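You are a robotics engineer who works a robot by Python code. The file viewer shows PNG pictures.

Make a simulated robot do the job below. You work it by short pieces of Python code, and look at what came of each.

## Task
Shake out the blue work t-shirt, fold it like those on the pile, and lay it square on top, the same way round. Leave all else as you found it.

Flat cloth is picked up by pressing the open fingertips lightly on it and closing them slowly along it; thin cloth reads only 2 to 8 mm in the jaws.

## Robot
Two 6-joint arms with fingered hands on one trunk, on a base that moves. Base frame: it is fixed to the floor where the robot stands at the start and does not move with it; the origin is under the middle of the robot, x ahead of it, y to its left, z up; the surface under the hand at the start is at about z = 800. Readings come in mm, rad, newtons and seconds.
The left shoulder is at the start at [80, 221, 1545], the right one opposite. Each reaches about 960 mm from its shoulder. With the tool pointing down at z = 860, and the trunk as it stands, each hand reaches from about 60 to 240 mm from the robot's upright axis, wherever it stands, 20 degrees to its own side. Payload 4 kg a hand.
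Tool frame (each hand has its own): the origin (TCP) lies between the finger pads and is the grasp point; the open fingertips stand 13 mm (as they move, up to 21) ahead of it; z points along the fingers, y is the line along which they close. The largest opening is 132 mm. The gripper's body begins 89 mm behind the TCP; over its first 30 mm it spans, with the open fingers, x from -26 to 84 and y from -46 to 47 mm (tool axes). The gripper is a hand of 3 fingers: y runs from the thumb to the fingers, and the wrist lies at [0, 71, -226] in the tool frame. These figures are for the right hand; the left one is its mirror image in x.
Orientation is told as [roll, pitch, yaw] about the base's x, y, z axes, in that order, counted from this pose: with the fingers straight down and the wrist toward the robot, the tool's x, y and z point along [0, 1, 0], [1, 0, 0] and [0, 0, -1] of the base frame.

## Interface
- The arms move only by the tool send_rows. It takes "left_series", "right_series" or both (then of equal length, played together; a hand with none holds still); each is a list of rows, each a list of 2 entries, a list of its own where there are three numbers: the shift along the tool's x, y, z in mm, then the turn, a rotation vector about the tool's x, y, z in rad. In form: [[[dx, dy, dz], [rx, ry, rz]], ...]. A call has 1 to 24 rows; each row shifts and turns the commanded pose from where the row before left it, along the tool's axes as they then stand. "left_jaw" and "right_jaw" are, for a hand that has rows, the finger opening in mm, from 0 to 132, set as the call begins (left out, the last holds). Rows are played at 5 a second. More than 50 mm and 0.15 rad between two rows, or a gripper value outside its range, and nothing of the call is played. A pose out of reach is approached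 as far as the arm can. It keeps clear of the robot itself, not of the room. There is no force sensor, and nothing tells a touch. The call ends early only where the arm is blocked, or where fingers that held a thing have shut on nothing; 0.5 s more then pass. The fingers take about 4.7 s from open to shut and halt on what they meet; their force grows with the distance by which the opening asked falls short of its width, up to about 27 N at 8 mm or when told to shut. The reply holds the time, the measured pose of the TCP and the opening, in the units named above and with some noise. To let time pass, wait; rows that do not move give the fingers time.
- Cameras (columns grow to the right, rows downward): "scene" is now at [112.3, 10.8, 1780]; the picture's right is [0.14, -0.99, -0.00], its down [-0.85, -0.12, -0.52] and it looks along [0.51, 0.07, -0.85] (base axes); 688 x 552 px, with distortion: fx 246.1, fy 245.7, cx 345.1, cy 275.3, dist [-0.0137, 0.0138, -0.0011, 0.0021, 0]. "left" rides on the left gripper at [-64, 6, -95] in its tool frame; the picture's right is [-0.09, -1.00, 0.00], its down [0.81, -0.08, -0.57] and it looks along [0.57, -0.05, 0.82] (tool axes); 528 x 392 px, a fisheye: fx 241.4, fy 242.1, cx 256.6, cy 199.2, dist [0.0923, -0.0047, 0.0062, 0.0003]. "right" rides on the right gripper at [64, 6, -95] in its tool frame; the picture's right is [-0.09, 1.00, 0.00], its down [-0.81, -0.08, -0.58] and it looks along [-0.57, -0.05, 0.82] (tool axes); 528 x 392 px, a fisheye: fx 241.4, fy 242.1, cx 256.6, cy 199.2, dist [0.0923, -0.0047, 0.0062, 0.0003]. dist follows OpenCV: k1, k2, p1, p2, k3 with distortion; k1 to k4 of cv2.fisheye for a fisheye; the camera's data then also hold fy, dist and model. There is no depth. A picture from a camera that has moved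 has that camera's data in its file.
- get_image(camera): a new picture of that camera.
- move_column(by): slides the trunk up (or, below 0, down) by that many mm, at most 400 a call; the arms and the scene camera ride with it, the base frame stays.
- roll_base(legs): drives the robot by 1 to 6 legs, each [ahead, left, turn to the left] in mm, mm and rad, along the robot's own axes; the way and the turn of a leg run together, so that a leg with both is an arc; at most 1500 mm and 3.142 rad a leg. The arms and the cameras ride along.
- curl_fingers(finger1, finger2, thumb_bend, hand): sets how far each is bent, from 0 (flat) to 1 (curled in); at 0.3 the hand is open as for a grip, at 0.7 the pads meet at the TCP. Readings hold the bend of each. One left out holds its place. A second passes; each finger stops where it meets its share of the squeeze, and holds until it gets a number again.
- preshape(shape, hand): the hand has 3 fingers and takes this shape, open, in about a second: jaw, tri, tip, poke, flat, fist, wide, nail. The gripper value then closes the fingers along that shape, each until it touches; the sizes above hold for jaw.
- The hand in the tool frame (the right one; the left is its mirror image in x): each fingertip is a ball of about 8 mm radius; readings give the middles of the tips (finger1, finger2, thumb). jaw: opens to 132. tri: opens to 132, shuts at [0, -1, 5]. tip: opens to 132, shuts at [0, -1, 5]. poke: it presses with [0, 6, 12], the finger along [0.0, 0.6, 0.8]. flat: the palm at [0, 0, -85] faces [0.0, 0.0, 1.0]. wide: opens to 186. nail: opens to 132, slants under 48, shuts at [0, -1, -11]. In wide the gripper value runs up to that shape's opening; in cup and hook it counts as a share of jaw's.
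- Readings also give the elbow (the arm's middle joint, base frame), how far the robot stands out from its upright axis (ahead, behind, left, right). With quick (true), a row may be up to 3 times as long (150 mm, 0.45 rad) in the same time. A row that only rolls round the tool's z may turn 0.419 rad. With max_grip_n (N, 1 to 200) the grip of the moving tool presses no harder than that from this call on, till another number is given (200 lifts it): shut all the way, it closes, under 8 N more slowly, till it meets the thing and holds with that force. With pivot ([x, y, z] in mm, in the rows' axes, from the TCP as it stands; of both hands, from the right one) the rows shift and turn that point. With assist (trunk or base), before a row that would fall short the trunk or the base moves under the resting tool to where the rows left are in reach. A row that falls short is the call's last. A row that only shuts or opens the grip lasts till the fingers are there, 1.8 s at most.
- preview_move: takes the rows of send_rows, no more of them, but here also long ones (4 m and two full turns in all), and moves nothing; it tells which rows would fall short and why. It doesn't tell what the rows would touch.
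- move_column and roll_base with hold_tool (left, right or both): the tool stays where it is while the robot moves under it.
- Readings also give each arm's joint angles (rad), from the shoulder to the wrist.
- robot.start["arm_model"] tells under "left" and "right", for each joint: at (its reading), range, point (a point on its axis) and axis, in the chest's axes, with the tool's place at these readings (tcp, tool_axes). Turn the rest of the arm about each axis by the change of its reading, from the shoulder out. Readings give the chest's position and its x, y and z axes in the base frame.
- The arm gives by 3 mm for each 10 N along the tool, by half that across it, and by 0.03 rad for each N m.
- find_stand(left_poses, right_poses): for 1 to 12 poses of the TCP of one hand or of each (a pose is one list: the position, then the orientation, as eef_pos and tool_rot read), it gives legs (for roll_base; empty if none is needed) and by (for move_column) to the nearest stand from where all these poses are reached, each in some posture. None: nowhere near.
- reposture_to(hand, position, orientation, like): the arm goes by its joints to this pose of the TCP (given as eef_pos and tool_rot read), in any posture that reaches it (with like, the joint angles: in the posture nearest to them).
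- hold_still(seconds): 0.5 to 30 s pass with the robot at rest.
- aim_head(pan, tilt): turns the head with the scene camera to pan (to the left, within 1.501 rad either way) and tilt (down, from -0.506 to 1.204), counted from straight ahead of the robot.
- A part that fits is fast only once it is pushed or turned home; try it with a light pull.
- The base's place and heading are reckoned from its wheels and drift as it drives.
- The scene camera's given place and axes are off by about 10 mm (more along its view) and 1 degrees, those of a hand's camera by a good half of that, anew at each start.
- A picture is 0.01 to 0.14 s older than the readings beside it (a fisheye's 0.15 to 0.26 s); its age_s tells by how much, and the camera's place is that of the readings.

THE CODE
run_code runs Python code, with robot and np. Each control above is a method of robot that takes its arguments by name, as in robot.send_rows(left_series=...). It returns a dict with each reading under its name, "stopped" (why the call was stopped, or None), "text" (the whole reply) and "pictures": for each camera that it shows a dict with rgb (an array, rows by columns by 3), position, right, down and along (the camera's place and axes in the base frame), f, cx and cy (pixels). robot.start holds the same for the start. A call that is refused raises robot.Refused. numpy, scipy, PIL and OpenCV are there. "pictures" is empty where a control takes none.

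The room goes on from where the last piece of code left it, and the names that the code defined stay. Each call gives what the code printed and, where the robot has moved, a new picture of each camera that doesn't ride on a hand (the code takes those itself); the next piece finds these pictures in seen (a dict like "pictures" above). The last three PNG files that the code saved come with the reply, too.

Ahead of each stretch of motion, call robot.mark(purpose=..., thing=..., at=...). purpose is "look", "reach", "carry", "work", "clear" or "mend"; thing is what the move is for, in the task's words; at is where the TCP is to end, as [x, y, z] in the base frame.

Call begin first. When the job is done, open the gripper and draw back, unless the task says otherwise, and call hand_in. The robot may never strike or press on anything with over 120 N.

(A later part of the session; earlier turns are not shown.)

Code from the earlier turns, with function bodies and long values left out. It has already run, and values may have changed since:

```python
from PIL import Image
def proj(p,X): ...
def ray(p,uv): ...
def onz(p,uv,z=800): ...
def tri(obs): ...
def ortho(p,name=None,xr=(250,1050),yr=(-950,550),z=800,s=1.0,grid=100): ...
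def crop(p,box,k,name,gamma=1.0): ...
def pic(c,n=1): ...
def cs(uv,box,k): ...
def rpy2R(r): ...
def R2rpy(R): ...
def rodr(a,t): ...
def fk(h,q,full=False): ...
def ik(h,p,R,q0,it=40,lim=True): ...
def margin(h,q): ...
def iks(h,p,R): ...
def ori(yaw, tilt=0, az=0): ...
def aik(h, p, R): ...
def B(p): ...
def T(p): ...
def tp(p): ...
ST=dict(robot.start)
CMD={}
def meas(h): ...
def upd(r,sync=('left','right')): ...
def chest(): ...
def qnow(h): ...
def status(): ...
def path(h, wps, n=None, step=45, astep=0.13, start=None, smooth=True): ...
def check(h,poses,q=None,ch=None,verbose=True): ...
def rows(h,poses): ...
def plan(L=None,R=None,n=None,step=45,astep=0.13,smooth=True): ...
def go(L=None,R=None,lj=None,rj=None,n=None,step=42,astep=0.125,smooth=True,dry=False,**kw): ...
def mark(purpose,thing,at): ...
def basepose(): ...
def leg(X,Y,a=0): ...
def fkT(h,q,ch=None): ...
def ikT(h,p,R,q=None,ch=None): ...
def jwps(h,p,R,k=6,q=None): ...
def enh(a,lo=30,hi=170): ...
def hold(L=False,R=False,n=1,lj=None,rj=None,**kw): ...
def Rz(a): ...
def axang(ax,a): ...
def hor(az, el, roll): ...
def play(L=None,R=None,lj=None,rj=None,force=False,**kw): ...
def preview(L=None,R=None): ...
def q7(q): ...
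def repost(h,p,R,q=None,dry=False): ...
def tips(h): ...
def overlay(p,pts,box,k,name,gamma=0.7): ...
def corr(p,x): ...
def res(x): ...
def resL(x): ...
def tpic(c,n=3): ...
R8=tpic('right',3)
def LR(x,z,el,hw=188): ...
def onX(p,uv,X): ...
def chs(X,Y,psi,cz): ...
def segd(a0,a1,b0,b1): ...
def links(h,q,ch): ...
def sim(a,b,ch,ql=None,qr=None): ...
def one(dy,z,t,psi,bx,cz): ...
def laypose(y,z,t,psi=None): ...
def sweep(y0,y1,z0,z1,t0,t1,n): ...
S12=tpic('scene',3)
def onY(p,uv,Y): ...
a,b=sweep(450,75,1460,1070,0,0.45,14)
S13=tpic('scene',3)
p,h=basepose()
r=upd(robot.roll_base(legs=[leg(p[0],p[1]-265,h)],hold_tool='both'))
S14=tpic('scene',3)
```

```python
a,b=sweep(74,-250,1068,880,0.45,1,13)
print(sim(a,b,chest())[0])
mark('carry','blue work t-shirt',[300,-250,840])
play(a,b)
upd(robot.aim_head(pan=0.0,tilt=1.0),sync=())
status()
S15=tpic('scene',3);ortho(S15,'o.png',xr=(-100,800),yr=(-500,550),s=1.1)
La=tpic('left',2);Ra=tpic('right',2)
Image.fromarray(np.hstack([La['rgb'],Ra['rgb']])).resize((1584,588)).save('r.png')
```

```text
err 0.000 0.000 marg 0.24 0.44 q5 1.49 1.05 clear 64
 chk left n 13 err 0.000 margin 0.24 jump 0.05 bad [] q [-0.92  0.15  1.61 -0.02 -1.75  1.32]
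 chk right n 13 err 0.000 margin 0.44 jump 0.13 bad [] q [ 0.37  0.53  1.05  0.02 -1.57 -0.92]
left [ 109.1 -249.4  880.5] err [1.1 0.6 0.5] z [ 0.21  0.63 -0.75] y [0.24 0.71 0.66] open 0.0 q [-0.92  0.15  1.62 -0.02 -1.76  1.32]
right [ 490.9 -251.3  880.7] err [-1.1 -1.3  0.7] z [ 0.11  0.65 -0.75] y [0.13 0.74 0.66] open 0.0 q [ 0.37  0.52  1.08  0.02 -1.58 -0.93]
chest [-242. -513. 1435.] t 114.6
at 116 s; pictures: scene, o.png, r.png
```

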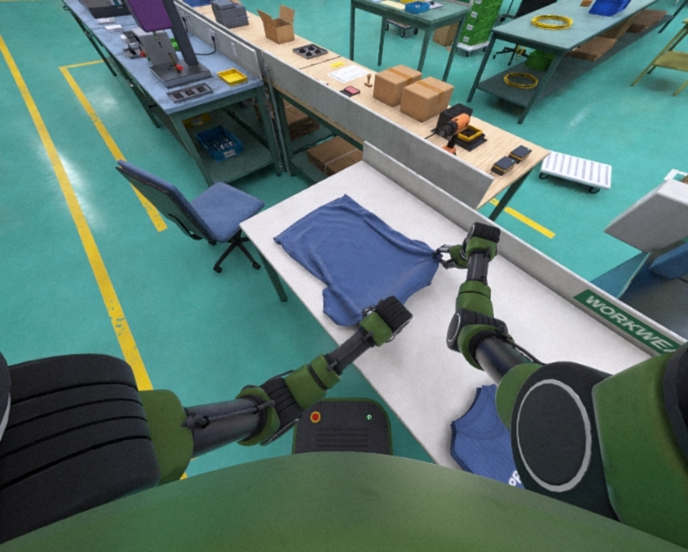

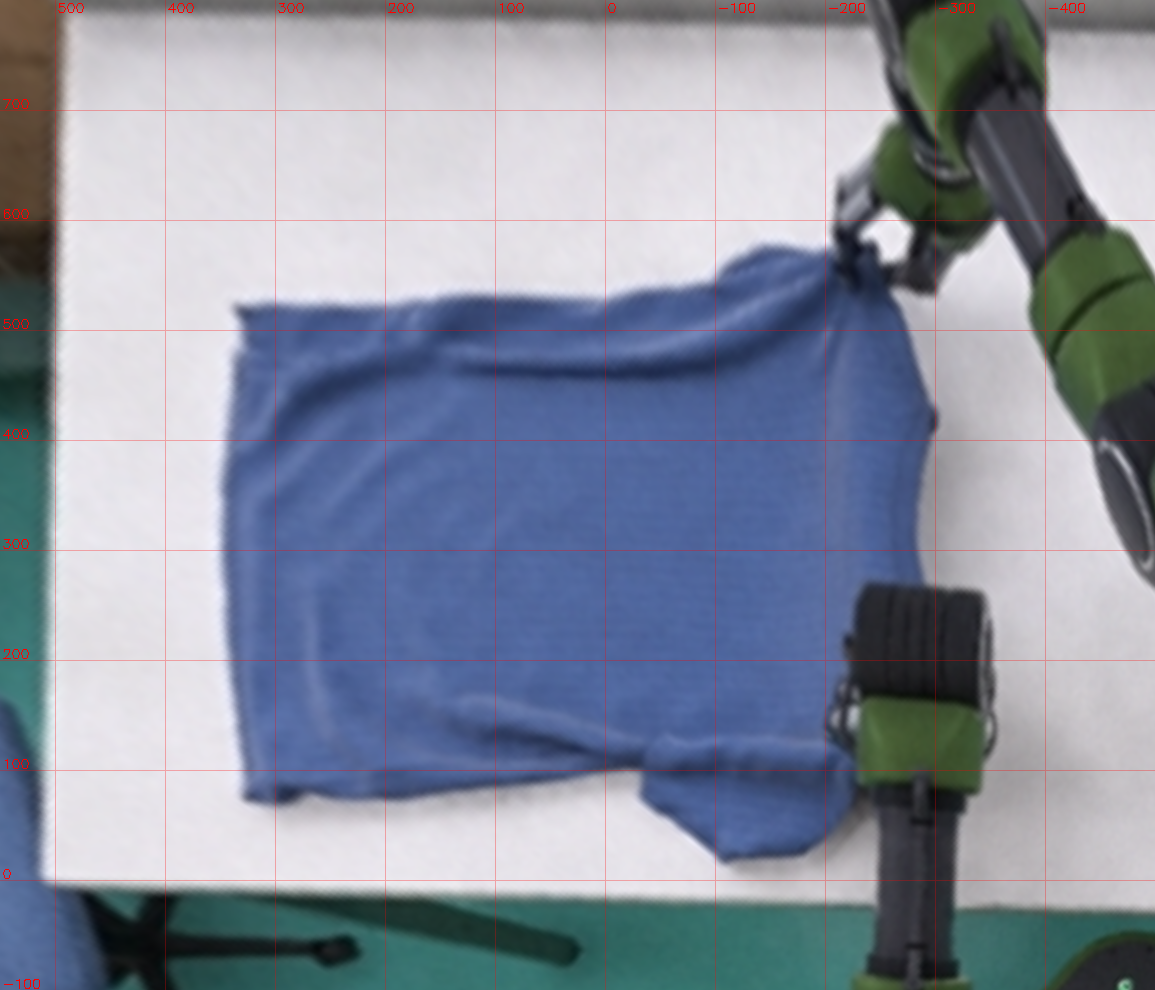

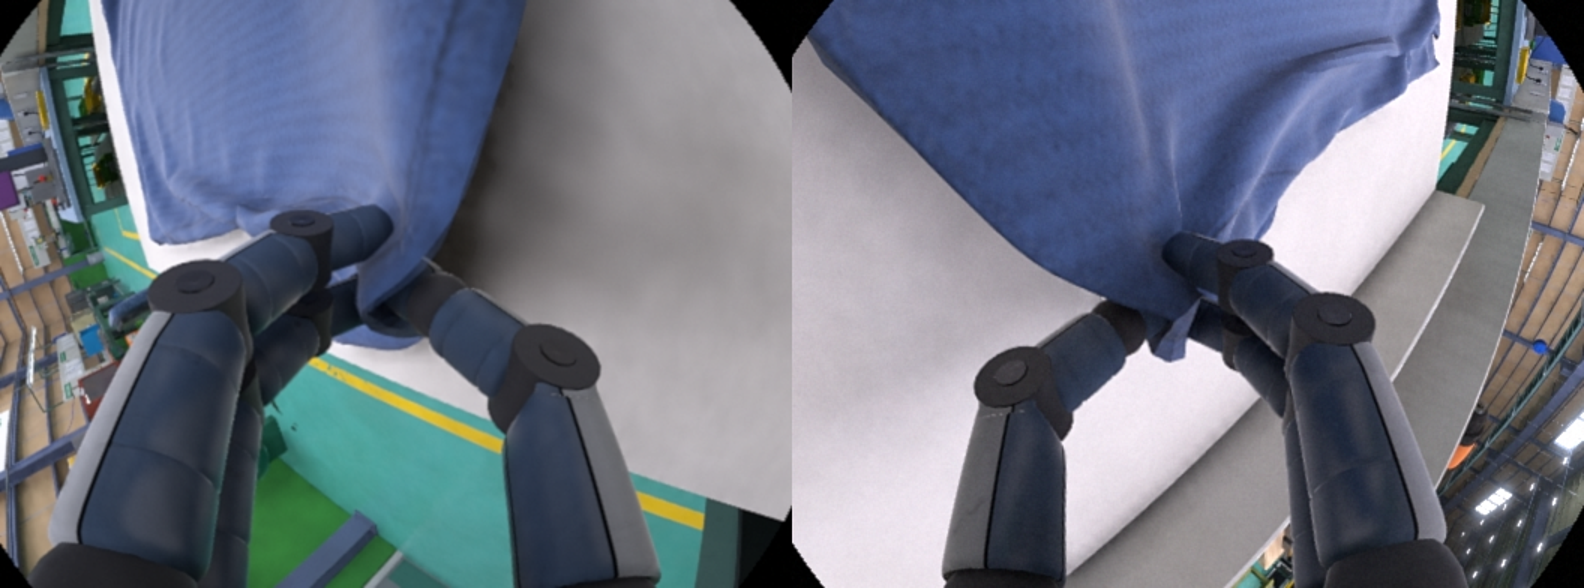

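```python
a,b=sweep(-250,-266,880,839,1,1,4)
play(a,b)
status()
mark('clear','blue work t-shirt',[300,-320,960])
hold(L=True,R=True,n=1,lj=34,rj=34)
print(ST['left_opening'],ST['right_opening'])
(pl,Rl),(pr,Rr)=CMD['left'],CMD['right']
WL=[(pl+[-3,-42,6],Rl),(pl+[-5,-55,110],Rl)];WR=[(pr+[3,-42,6],Rr),(pr+[5,-55,110],Rr)]
a,b=plan(WL,WR,step=24);print(sim(a,b,chest())[0])
play(a,b)
status()
S16=tpic('scene',3);ortho(S16,'o.png',xr=(-100,800),yr=(-500,550),s=1.1)
La=tpic('left',2);Ra=tpic('right',2)
Image.fromarray(np.hstack([La['rgb'],Ra['rgb']])).resize((1584,588)).save('r.png')
```

```text
chk left n 4 err 0.000 margin 0.28 jump 0.04 bad [] q [-0.95  0.15  1.48 -0.02 -1.63  1.36]
 chk right n 4 err 0.000 margin 0.47 jump 0.06 bad [] q [ 0.39  0.53  0.92  0.02 -1.44 -0.95]
left [ 108.7 -264.6  839.3] err [0.7 1.4 0.3] z [ 0.21  0.63 -0.75] y [0.24 0.71 0.66] open 0.0 q [-0.96  0.15  1.49 -0.02 -1.64  1.36]
right [ 490.8 -267.   840. ] err [-1.2 -1.   1. ] z [ 0.11  0.65 -0.75] y [0.13 0.74 0.66] open 0.0 q [ 0.4   0.51  0.97  0.02 -1.47 -0.96]
chest [-242. -513. 1435.] t 117.5
 chk left n 1 err 0.000 margin 0.38 jump 0.01 bad [] q [-0.95  0.15  1.48 -0.02 -1.63  1.35]
 chk right n 1 err 0.000 margin 0.56 jump 0.05 bad [] q [ 0.39  0.53  0.92  0.02 -1.44 -0.95]
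34.5 33.9
err 0.000 0.000 marg 0.06 0.20 q5 1.63 1.46 clear 21
 chk left n 8 err 0.000 margin 0.06 jump 0.08 bad [] q [-1.08  0.2   1.75 -0.02 -1.94  1.47]
 chk right n 8 err 0.000 margin 0.20 jump 0.08 bad [] q [ 0.49  0.46  1.36  0.02 -1.81 -1.04]
left [ 103.5 -320.1  949.2] err [0.5 0.9 0.2] z [ 0.21  0.63 -0.75] y [0.24 0.71 0.66] open 34.4 q [-1.08  0.19  1.76 -0.02 -1.95  1.48]
right [ 495.5 -322.5  949.8] err [-1.5 -1.5  0.8] z [ 0.11  0.65 -0.75] y [0.13 0.74 0.66] open 33.9 q [ 0.5   0.45  1.39  0.02 -1.83 -1.04]
chest [-242. -514. 1435.] t 120.8
at 121 s; pictures: scene, o.png, r.png
```

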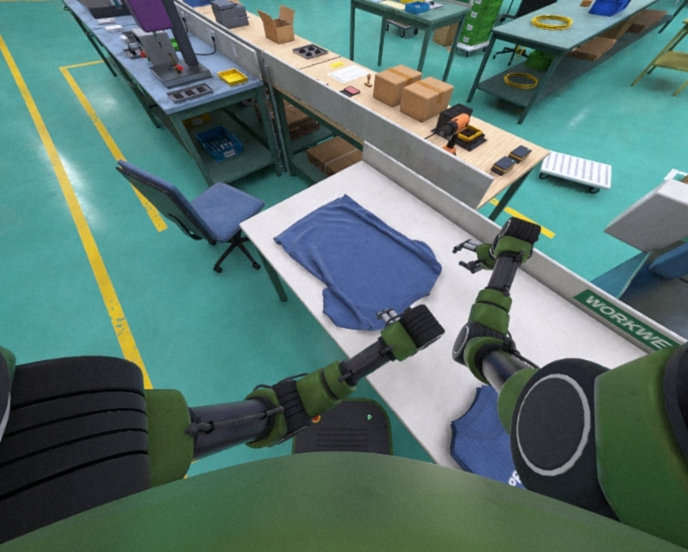

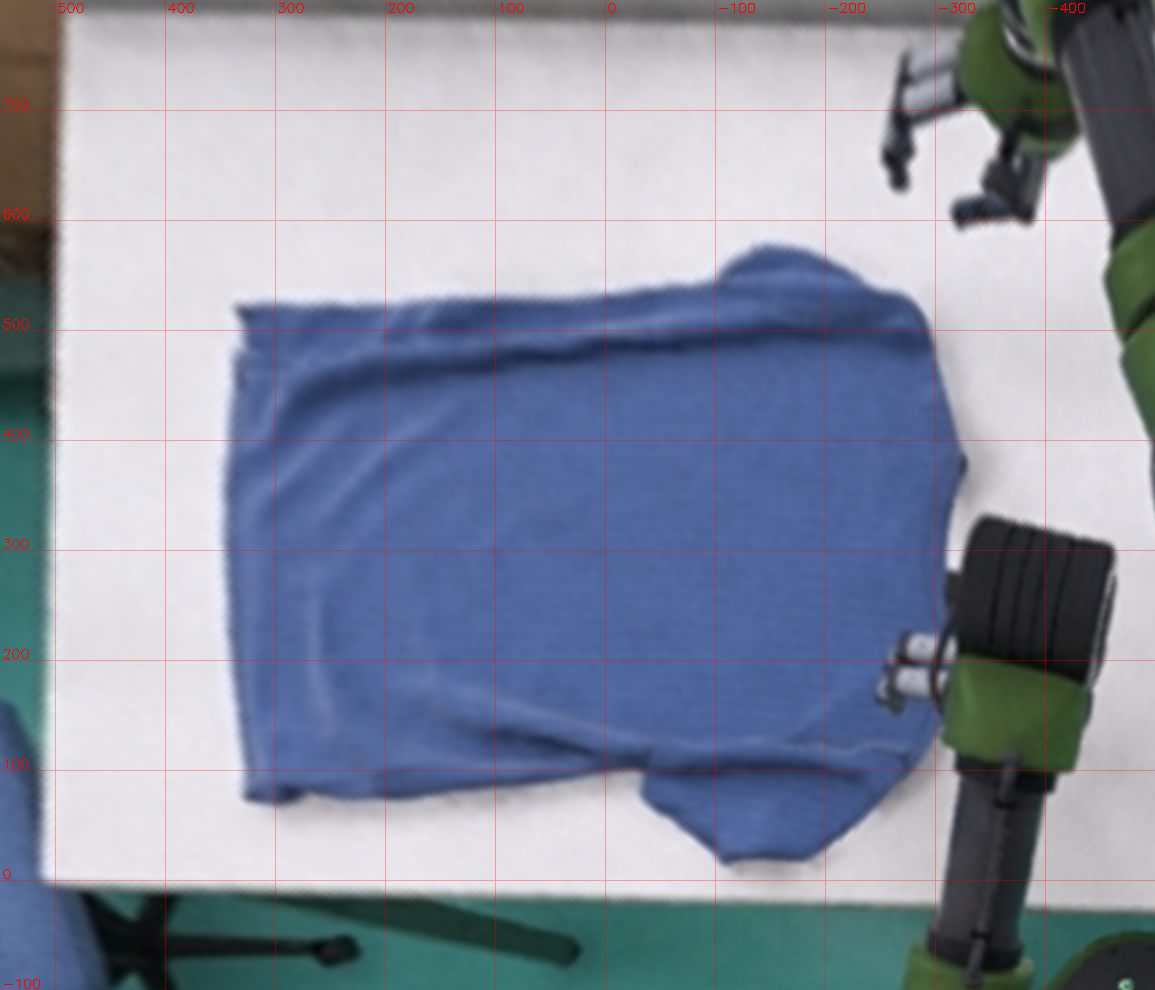

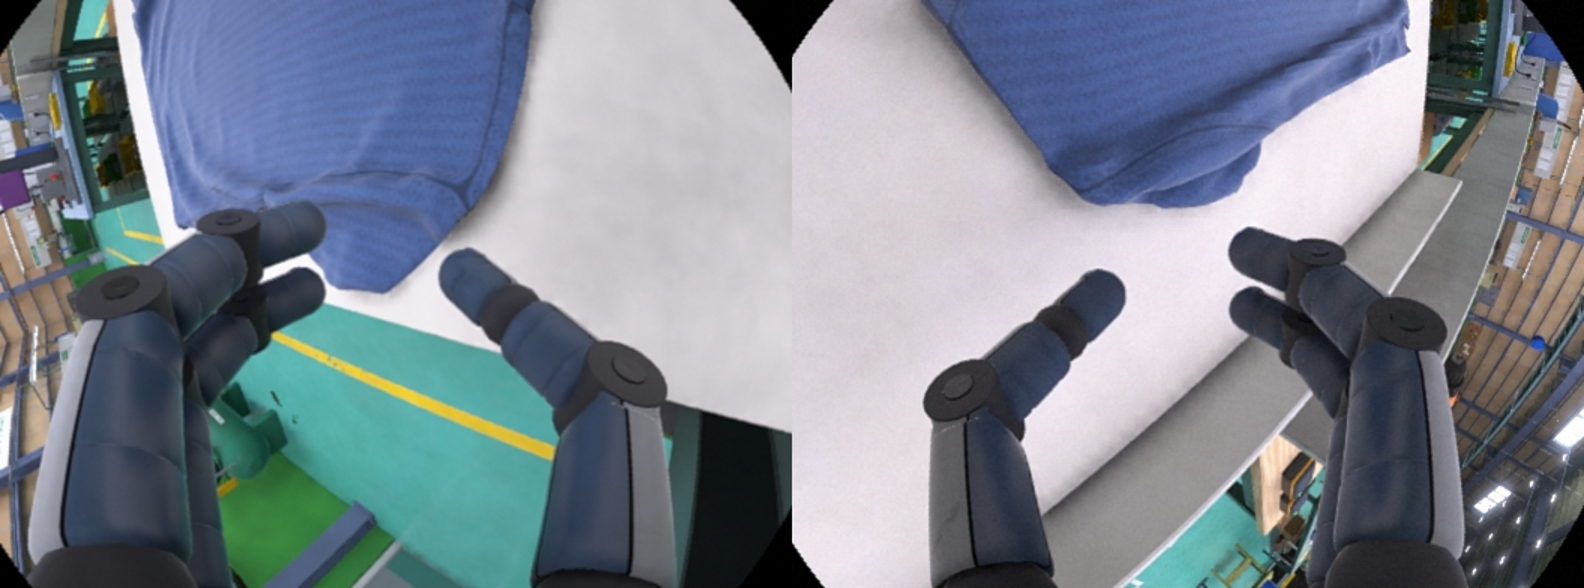

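```python
La=tpic('left',5);Ra=tpic('right',5)
def orth2(p,name,xr,yr,s,z=805,grid=50,lo=20,hi=200):
    q=dict(p);q['rgb']=enh(p['rgb'],lo,hi);return ortho(q,name,xr,yr,z,s,grid)
orth2(La,'l.png',(-50,330),(-380,150),2.4)
orth2(Ra,'r.png',(330,650),(-380,200),2.3)
orth2(S16,'o.png',(-50,650),(-400,420),1.6,lo=30,hi=190);
```

```text
at 121 s; pictures: l.png, r.png, o.png
```

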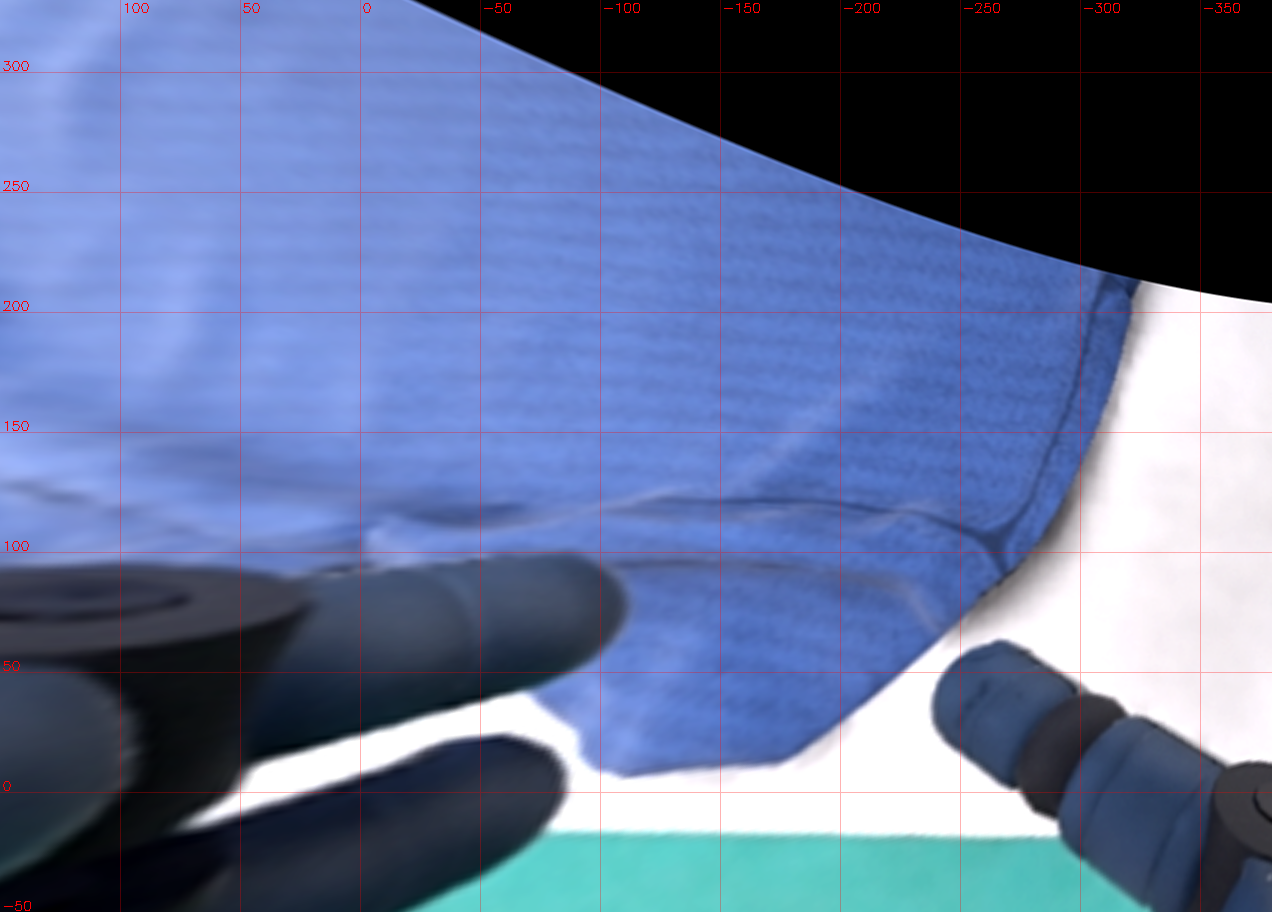

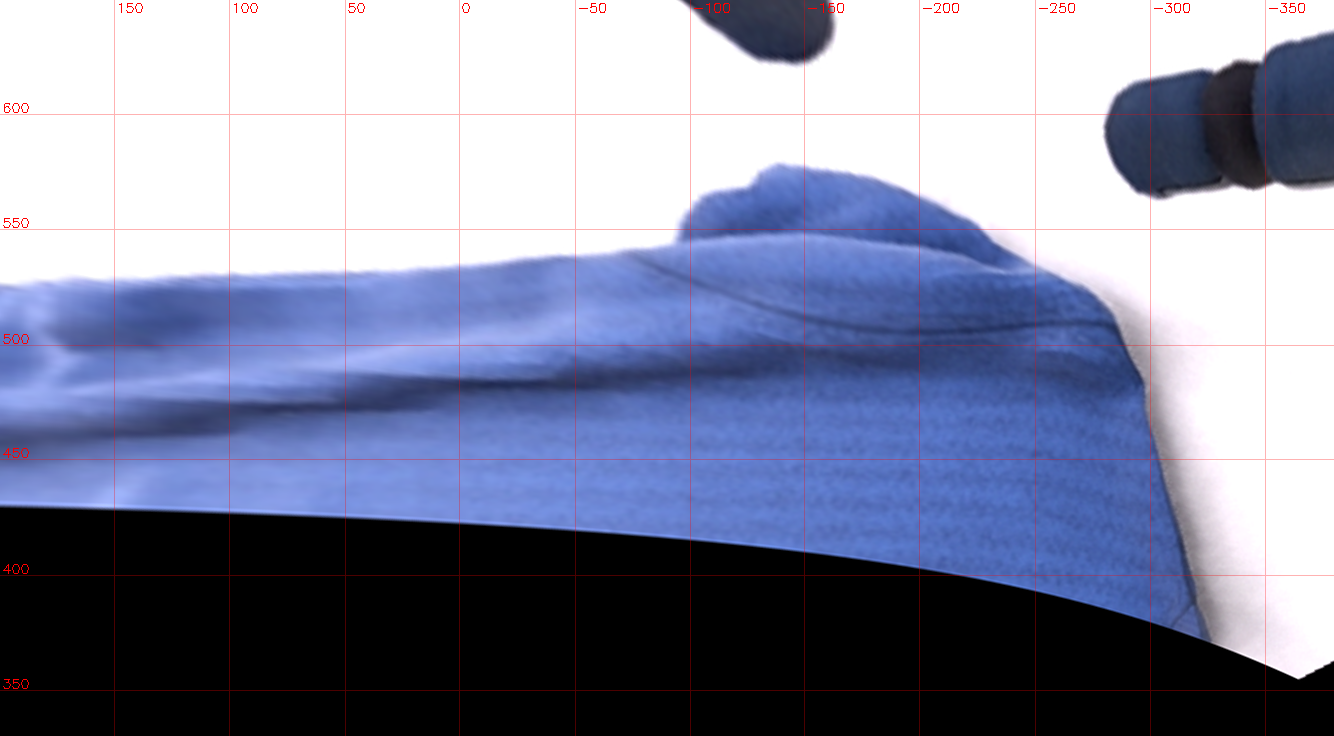

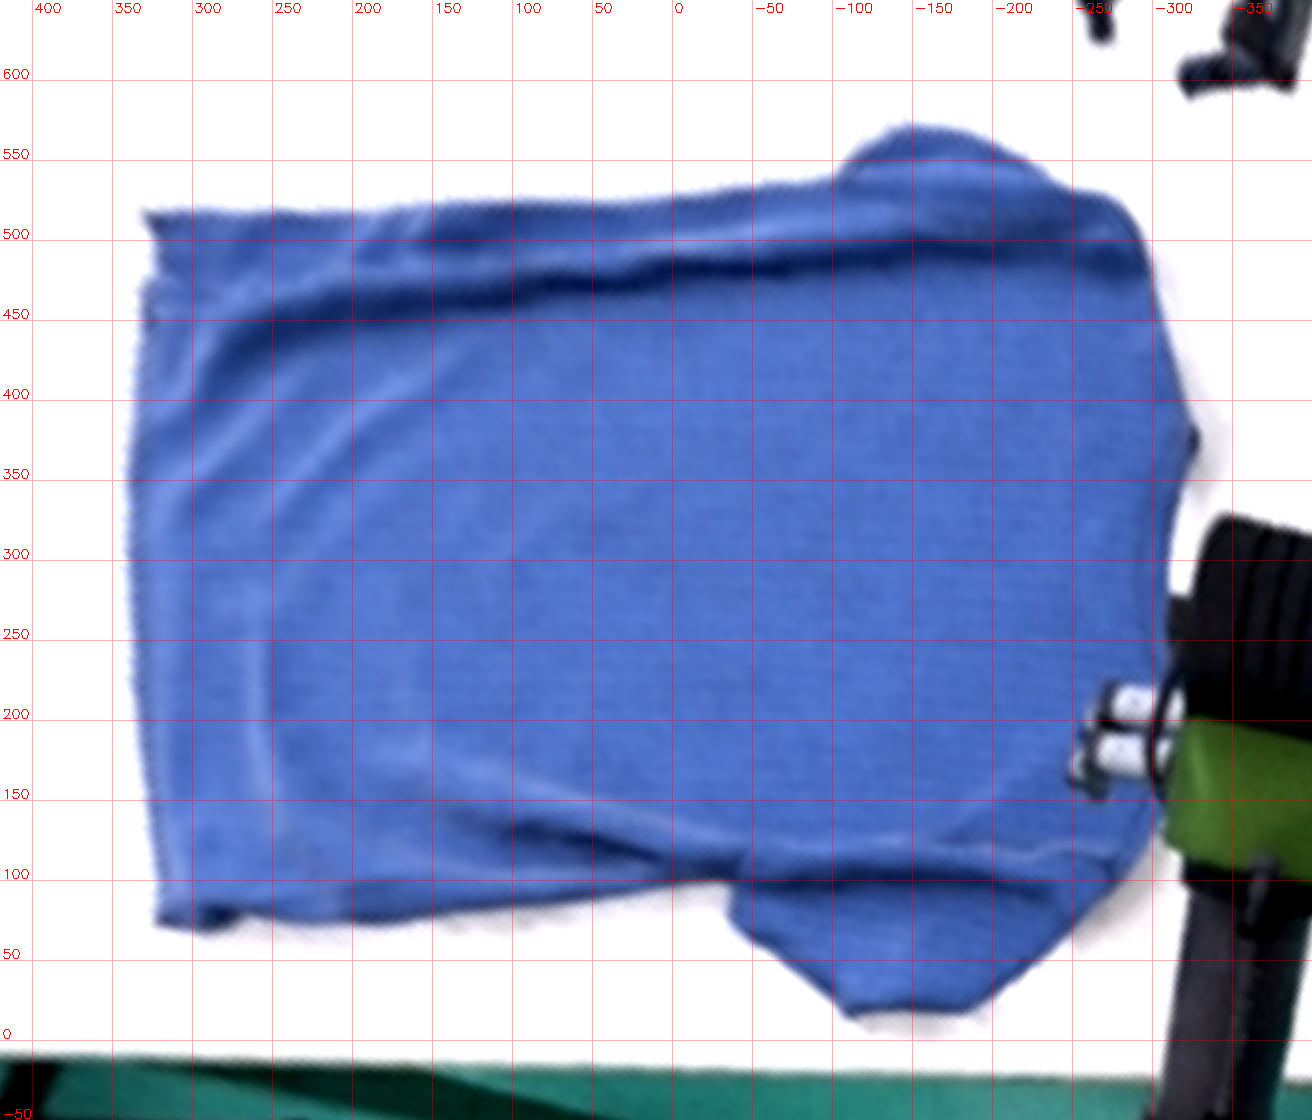

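```python
p,h=basepose()
pts=[[p[0],p[1],z] for z in (300,500,700,800,900)]
for d in (100,150,200): pts+=[[p[0]+d*np.cos(h),p[1]+d*np.sin(h),z] for z in (600,800)]
overlay(La,np.array(pts),(200,150,528,392),4,'l.png',0.6)
print(proj(La,pts).round())
crop(R8,(380,100,528,392),4,'r.png',0.6)
```

```text
[[474. 230.]
 [476. 274.]
 [472. 346.]
 [464. 400.]
 [447. 470.]
 [448. 270.]
 [430. 360.]
 [432. 251.]
 [409. 336.]
 [416. 232.]
 [387. 310.]]
at 121 s; pictures: l.png, r.png
```

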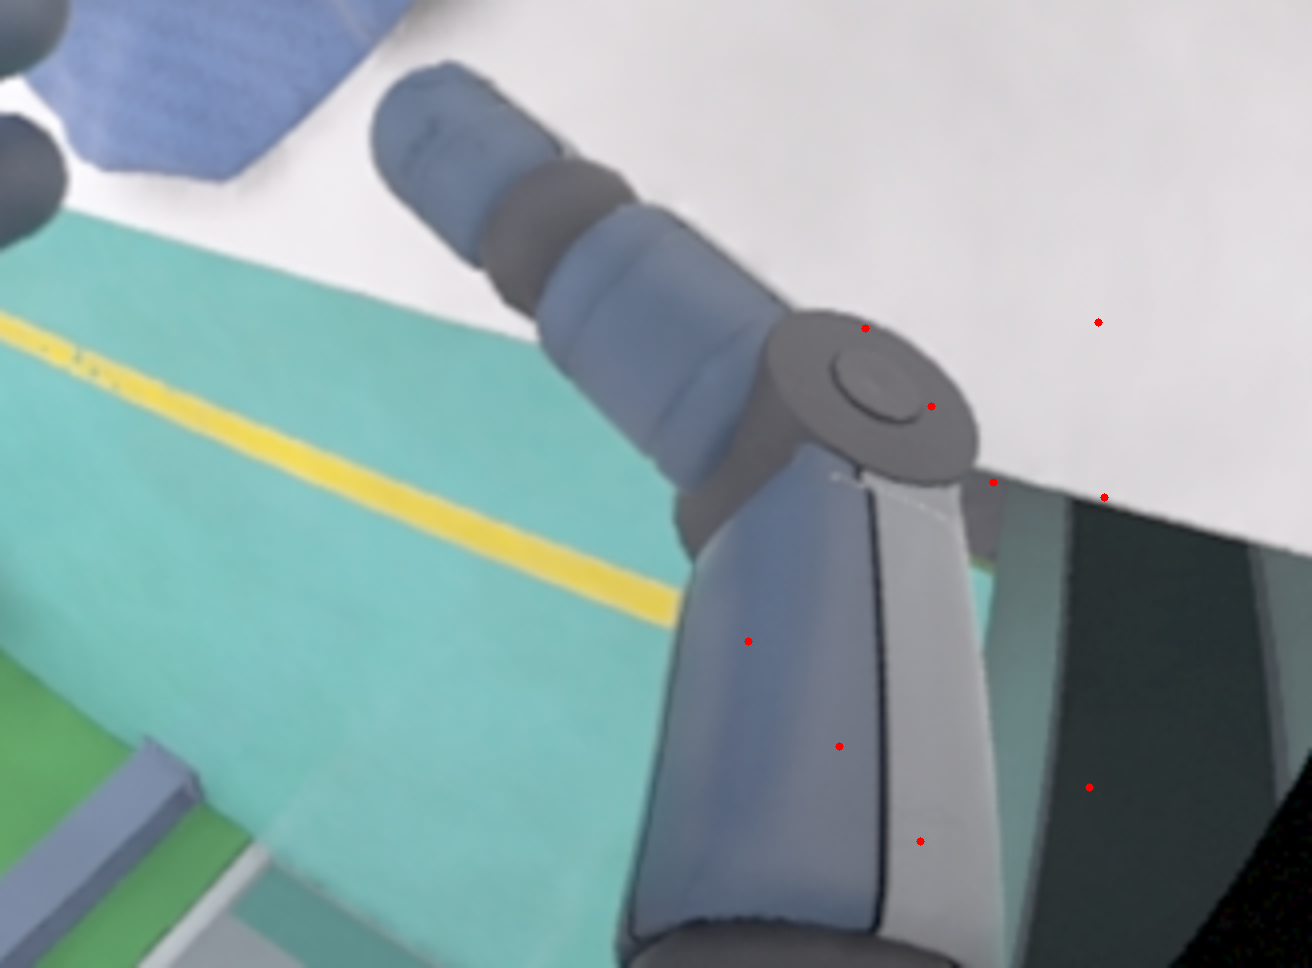

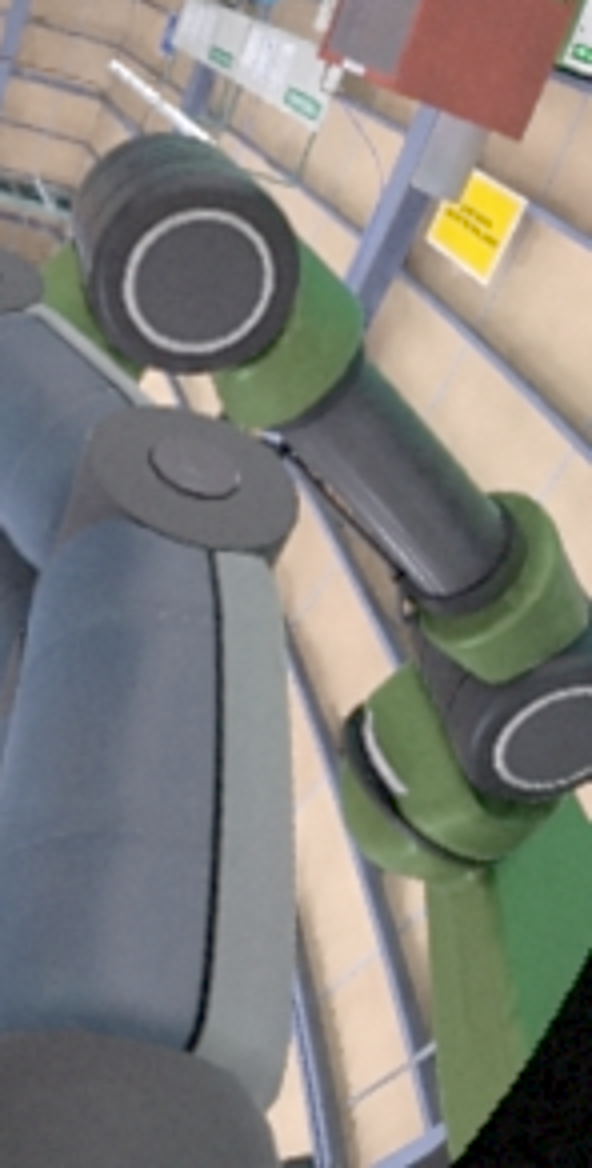

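```python
mark('reach','far side of the t-shirt',[470,-390,950])
r=upd(robot.roll_base(legs=[leg(-170,50,0)]));print(r['text'][:60],basepose())
status()
S17=tpic('scene',5);ortho(S17,'o.png',xr=(-100,850),yr=(-1100,600),s=0.85)
```

```text
t: 124.6
left_eef_pos: [526.1, -95.6, 949.0]
left_tool_rot:  (array([-168.97406181,   54.69915884]), 0.013400000000000023)
left [210.4 -70.9 949. ] err [0. 0. 0.] z [ 0.6   0.27 -0.75] y [0.69 0.31 0.66] open 34.4 q [-1.08  0.19  1.76 -0.02 -1.95  1.48]
right [ 473.8 -361.2  950. ] err [0. 0. 0.] z [ 0.55  0.36 -0.75] y [0.63 0.41 0.66] open 33.9 q [ 0.49  0.45  1.39  0.02 -1.83 -1.04]
chest [-166.   53. 1435.] t 124.6
at 125 s; pictures: scene, o.png
```

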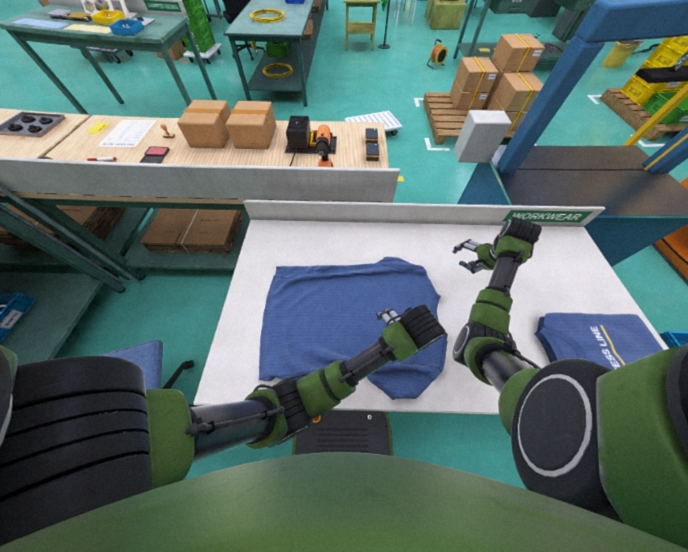

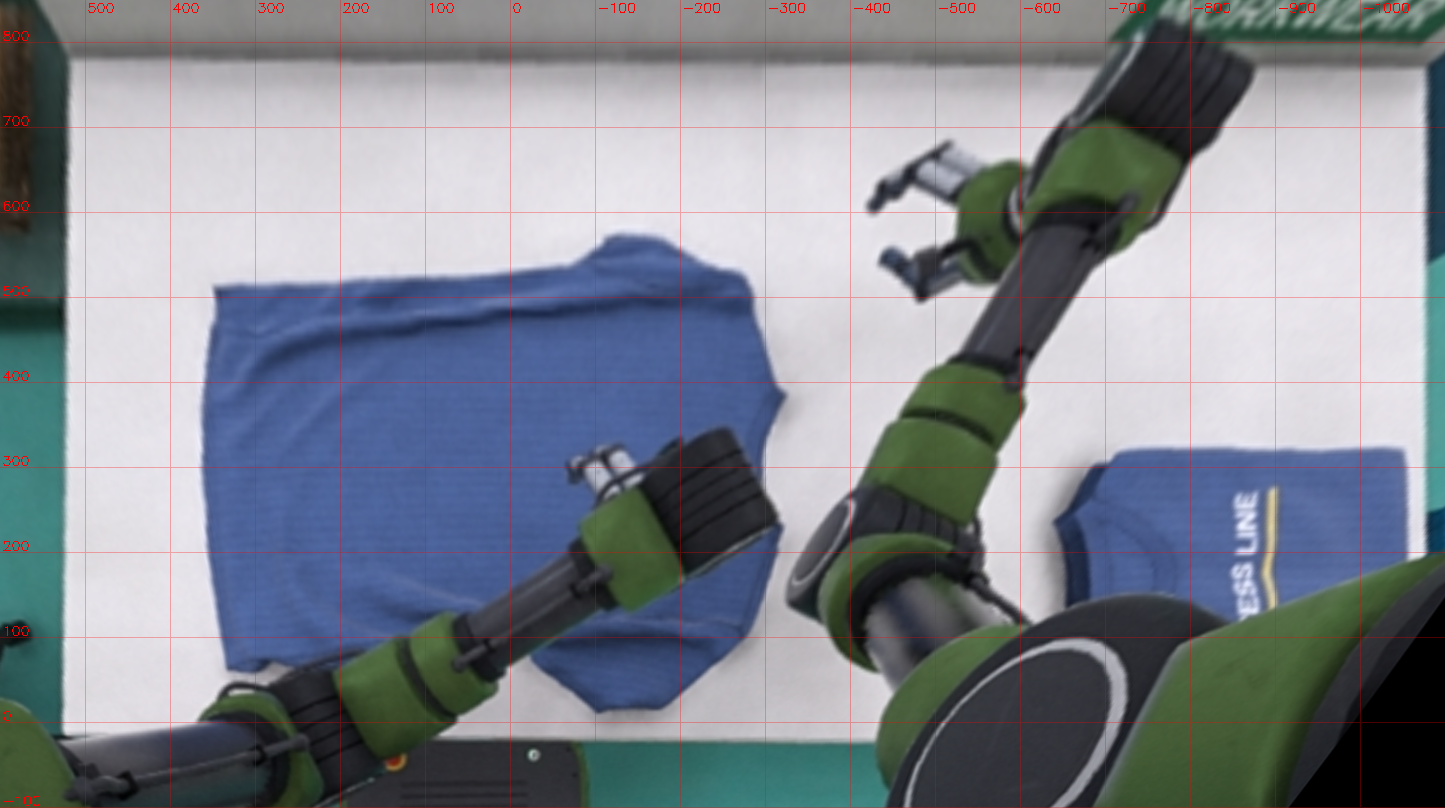

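```python
bp,bh=basepose()
def feas(h,p,R,cz,seed):
    c,A=chs(bp[0],bp[1],bh,cz);q,e=ik(h,A.T@(np.array(p,float)-c),A.T@R,seed,80)
    return q.round(2).tolist() if e<2e-3 else None
for cz in [1435,1390,1350]:
    print('cz',cz)
    for yaw in [2.5,2.8]:
        print(' R',yaw,[feas('right',p,ori(yaw,t),cz,[0,.5,1,-.5,-1,-2]) for p,t in [([568,-150,815],0),([440,-150,1000],0.1),([290,-150,830],0.4),([20,-150,815],0)]])
        print(' L',-yaw,[feas('left',p,ori(-yaw,t),cz,[0,.5,1,-.5,-1,-2]) for p,t in [([495,315,815],0),([420,315,890],0.1),([350,315,830],0.4),([80,300,815],0)]])
```

```text
cz 1435
 R 2.5 [[-0.08, 0.8, 0.39, -0.68, -0.76, -2.0], [-0.12, 0.26, 1.82, -0.48, -1.46, -2.45], [-0.23, -0.36, 1.88, -0.87, -0.82, -1.78], [-0.86, -0.83, 2.17, -0.71, -1.37, -1.47]]
 L -2.5 [[-0.02, 0.43, 1.03, -0.5, -0.95, -2.31], [-0.02, 0.14, 1.65, -0.44, -1.15, -2.42], [-0.03, -0.21, 1.76, -0.68, -0.68, -2.05], [-0.18, -0.72, 2.14, -0.59, -0.99, -2.12]]
 R 2.8 [[-0.05, 0.7, 0.58, -0.42, -0.67, -2.48], [-0.08, 0.23, 1.86, -0.29, -1.35, -2.75], [-0.16, -0.4, 1.89, -0.72, -0.58, -2.16], [-0.79, -0.88, 2.18, -0.72, -1.09, -1.73]]
 L -2.8 [[0.02, 0.4, 1.09, -0.27, -0.84, -2.71], [0.02, 0.11, 1.68, -0.22, -1.04, -2.79], [0.04, -0.23, 1.76, -0.37, -0.49, -2.57], [-0.02, -0.75, 2.15, -0.32, -0.76, -2.64]]
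cz 1390
 R 2.5 [[-0.08, 0.68, 0.76, -0.56, -0.96, -2.19], [-0.12, 0.31, 1.89, -0.47, -1.56, -2.51], [-0.23, -0.38, 2.02, -0.79, -0.9, -1.91], [-0.86, -0.86, 2.32, -0.7, -1.45, -1.54]]
 L -2.5 [[-0.02, 0.41, 1.2, -0.46, -1.07, -2.38], [-0.02, 0.16, 1.76, -0.42, -1.26, -2.48], [-0.03, -0.22, 1.89, -0.59, -0.78, -2.17], [-0.18, -0.74, 2.28, -0.55, -1.09, -2.19]]
 R 2.8 [[-0.05, 0.63, 0.85, -0.35, -0.85, -2.59], [-0.08, 0.28, 1.93, -0.28, -1.47, -2.78], [-0.16, -0.41, 2.03, -0.61, -0.68, -2.29], [-0.79, -0.93, 2.33, -0.68, -1.17, -1.8]]
 L -2.8 [[0.02, 0.38, 1.24, -0.24, -0.97, -2.76], [0.02, 0.14, 1.79, -0.21, -1.16, -2.82], [0.04, -0.24, 1.9, -0.3, -0.61, -2.65], [-0.02, -0.78, 2.29, -0.29, -0.87, -2.69]]
cz 1350
 R 2.5 [[-0.08, 0.65, 0.93, -0.51, -1.08, -2.28], [-0.11, 0.37, 1.94, -0.48, -1.66, -2.56], [-0.23, -0.37, 2.13, -0.73, -0.99, -2.01], [-0.86, -0.89, 2.44, -0.69, -1.53, -1.6]]
 L -2.5 [[-0.02, 0.41, 1.32, -0.43, -1.18, -2.44], [-0.02, 0.19, 1.84, -0.41, -1.36, -2.53], [-0.03, -0.21, 2.0, -0.54, -0.88, -2.25], [-0.18, -0.75, 2.4, -0.52, -1.18, -2.25]]
 R 2.8 [[-0.05, 0.6, 1.01, -0.31, -0.98, -2.64], [-0.08, 0.34, 1.98, -0.28, -1.57, -2.81], [-0.16, -0.41, 2.15, -0.54, -0.77, -2.38], [-0.78, -0.95, 2.45, -0.66, -1.24, -1.87]]
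 L -2.8 [[0.02, 0.38, 1.36, -0.23, -1.08, -2.79], [0.02, 0.17, 1.87, -0.2, -1.27, -2.84], [0.04, -0.24, 2.02, -0.26, -0.73, -2.7], [-0.02, -0.79, 2.41, -0.26, -0.98, -2.72]]
at 125 s; pictures: none, as the robot has not moved
```

```python
OL_,OR_=ori(2.85),ori(2.85)
wl=jwps('left',[497,312,885],OL_,q=np.array([0,.4,1.1,.3,-.85,2.7]));wr=jwps('right',[564,-150,885],OR_,q=np.array([0,.7,.6,-.4,-.7,-2.5]))
print([x[0].round().tolist() for x in wl],[x[0].round().tolist() for x in wr])
a,b=plan(wl,wr,step=42,astep=0.125);print(sim(a,b,chest()))
mark('reach','far side of the t-shirt',[564,-150,815])
play(a,b,lj=50,rj=44)
status()
S18=tpic('scene',4);La=tpic('left',4);Ra=tpic('right',4)
orth2(La,'l.png',(380,600),(130,420),4)
orth2(Ra,'r.png',(440,660),(-300,0),4)
Image.fromarray(np.hstack([La['rgb'],Ra['rgb']])).resize((1584,588)).save('c.png')
```

```text
[[274.0, -31.0, 936.0], [334.0, 21.0, 921.0], [386.0, 81.0, 907.0], [431.0, 150.0, 896.0], [468.0, 226.0, 888.0], [497.0, 312.0, 885.0]] [[495.0, -316.0, 942.0], [511.0, -273.0, 929.0], [523.0, -236.0, 914.0], [533.0, -204.0, 900.0], [546.0, -177.0, 890.0], [564.0, -150.0, 885.0]]
('err 0.000 0.000 marg 0.09 0.21 q5 1.05 0.93 clear 29', {'left': array([ 0.09184408,  0.40718233,  1.28440446,  0.29292132, -1.05398761,
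        2.68118437]), 'right': array([-0.04640302,  0.59991936,  0.97224318, -0.28362781, -0.92661077,
       -2.6928341 ])})
 chk left n 23 err 0.000 margin 0.09 jump 0.06 bad [] q [ 0.09  0.41  1.28  0.29 -1.05  2.68]
 chk right n 23 err 0.000 margin 0.21 jump 0.08 bad [] q [-0.05  0.6   0.97 -0.28 -0.93 -2.69]
left [496.9 312.2 885. ] err [-0.1  0.2  0. ] z [-0.  0. -1.] y [-0.96  0.29  0.  ] open 49.6 q [ 0.09  0.39  1.32  0.29 -1.07  2.69]
right [ 564.  -150.2  884.5] err [-0.  -0.2 -0.5] z [ 0. -0. -1.] y [-0.96  0.29 -0.  ] open 43.3 q [-0.04  0.57  1.02 -0.28 -0.94 -2.7 ]
chest [-164.   55. 1435.] t 130.5
at 131 s; pictures: scene, l.png, r.png, c.png
```

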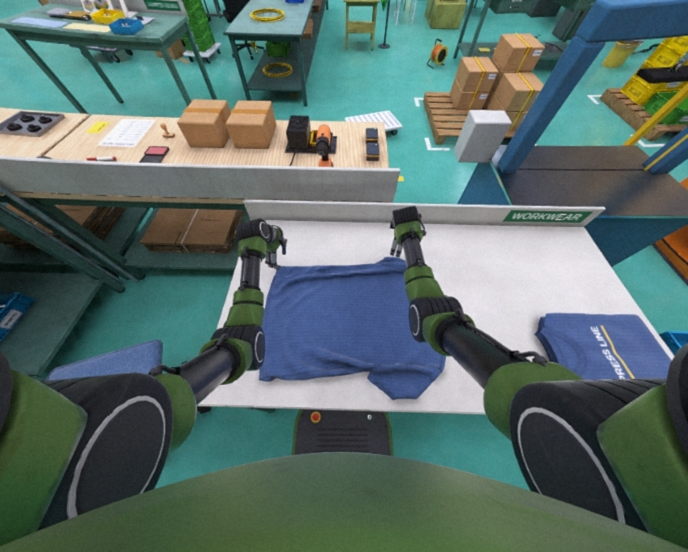

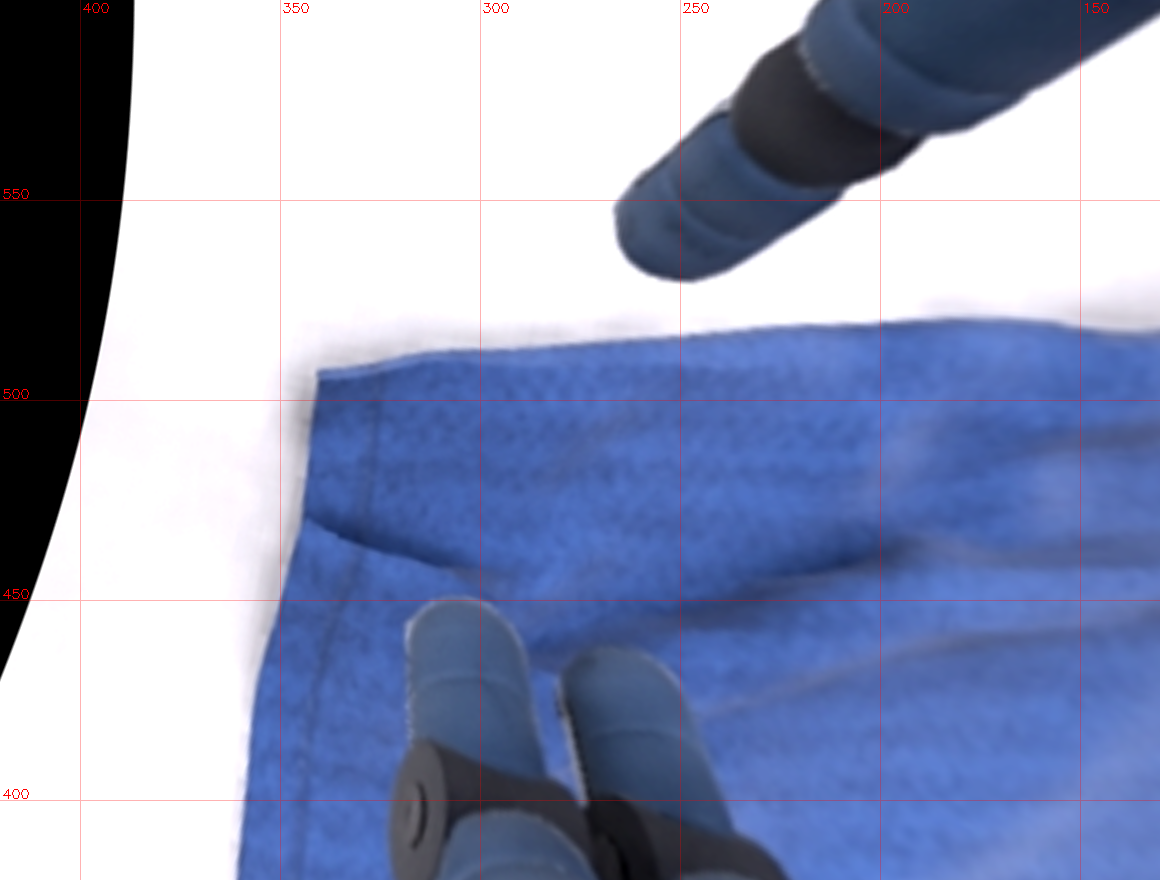

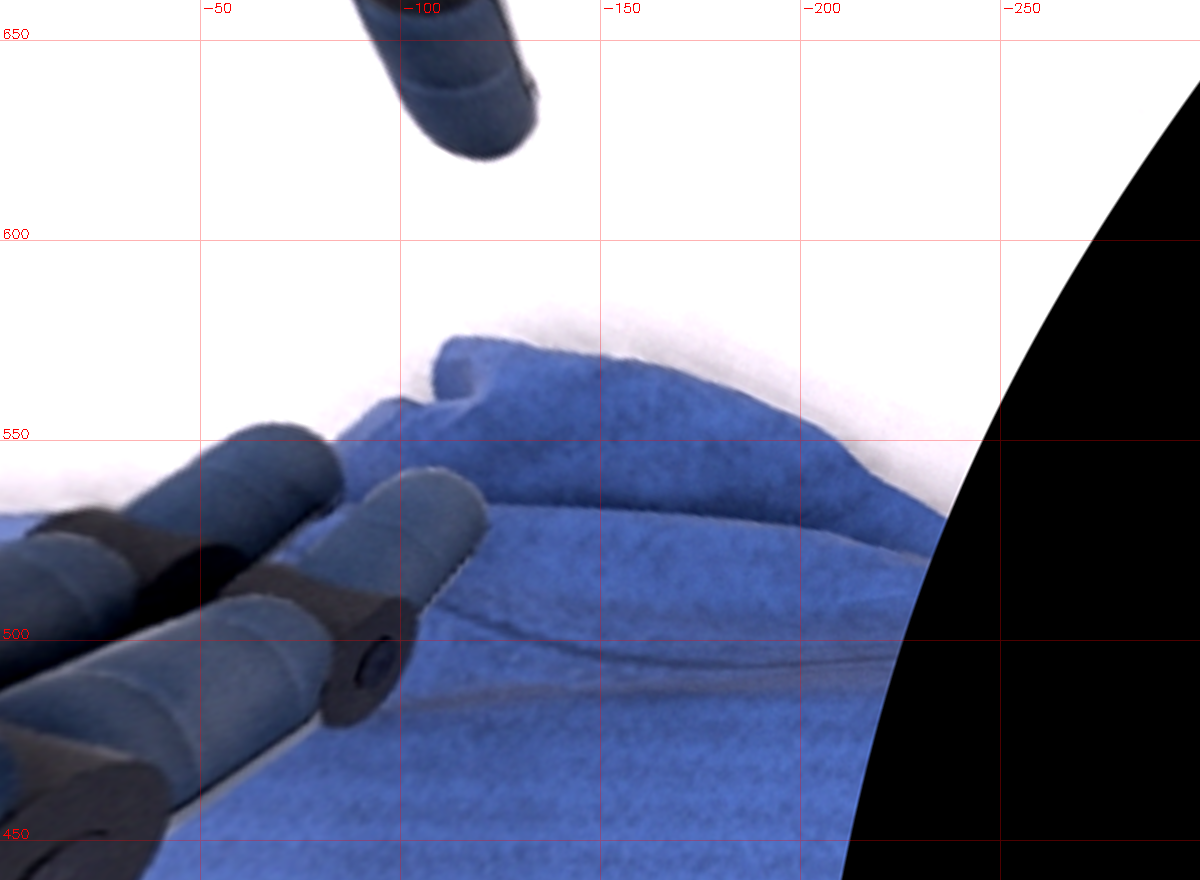

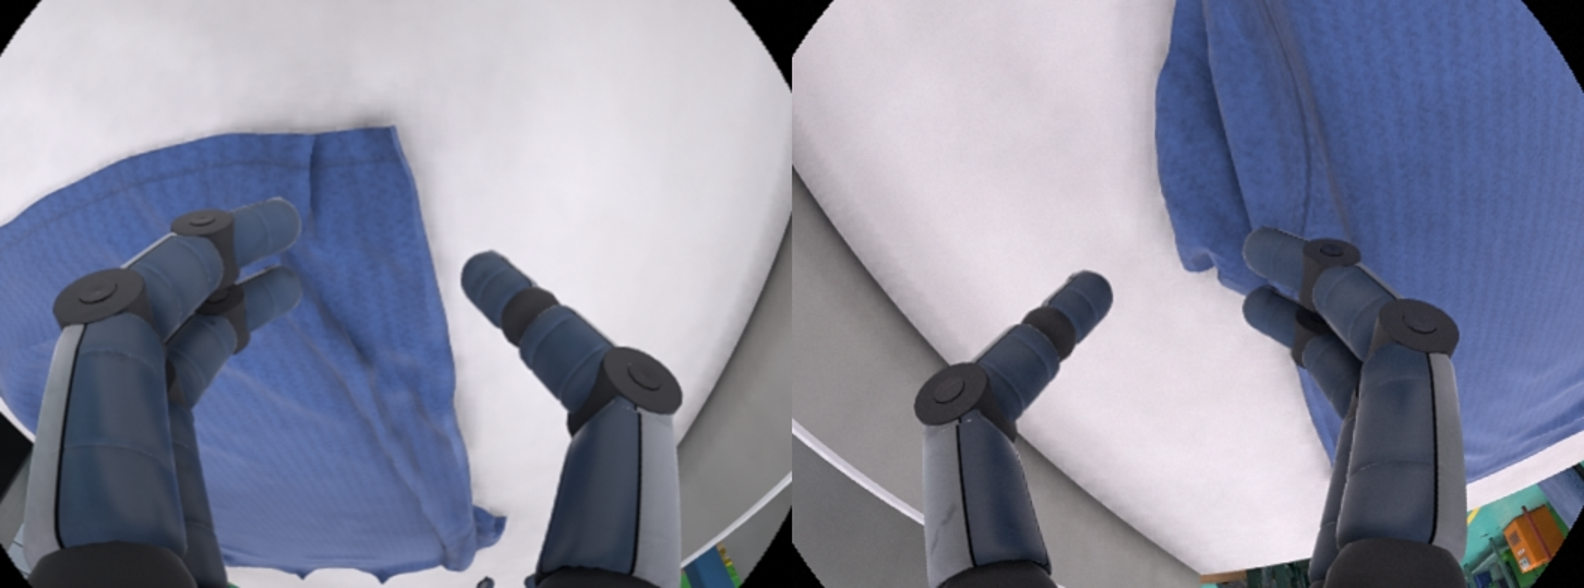

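```python
go(L=[([505,306,840],None),([505,306,812],None)],R=[([570,-148,840],None),([570,-148,812],None)],lj=44,rj=36,step=18)
status();print(ST['left_fingertips'],ST['right_fingertips'],ST['left_bend'],ST['right_bend'])
La=tpic('left',2);Ra=tpic('right',2)
Image.fromarray(np.hstack([La['rgb'],Ra['rgb']])).resize((1584,588)).save('c.png')
```

```text
chk left n 6 err 0.000 margin 0.32 jump 0.06 bad [] q [ 0.08  0.45  1.    0.34 -0.82  2.61]
 chk right n 6 err 0.000 margin 0.32 jump 0.10 bad [] q [-0.05  0.72  0.53 -0.39 -0.63 -2.54]
left [504.9 306.  815.7] err [-0.1  0.   3.7] z [-0.  0. -1.] y [-0.96  0.29  0.  ] open 43.9 q [ 0.08  0.44  1.03  0.32 -0.84  2.62]
right [ 571.5 -148.1  816.6] err [ 1.5 -0.1  4.6] z [ 0.  0. -1.] y [-0.96  0.29 -0.  ] open 37.2 q [-0.04  0.7   0.59 -0.37 -0.66 -2.57]
chest [-168.   55. 1435.] t 132.5
[[-11.7, 30.5, 5.6], [11.4, 29.9, 4.9], [-0.1, -31.0, 3.9]] [[12.4, 27.0, 5.6], [-11.7, 24.3, 4.4], [0.3, -26.1, 4.2]] [0.57, 0.57, 0.57] [0.6, 0.6, 0.59]
at 133 s; pictures: scene, c.png
```

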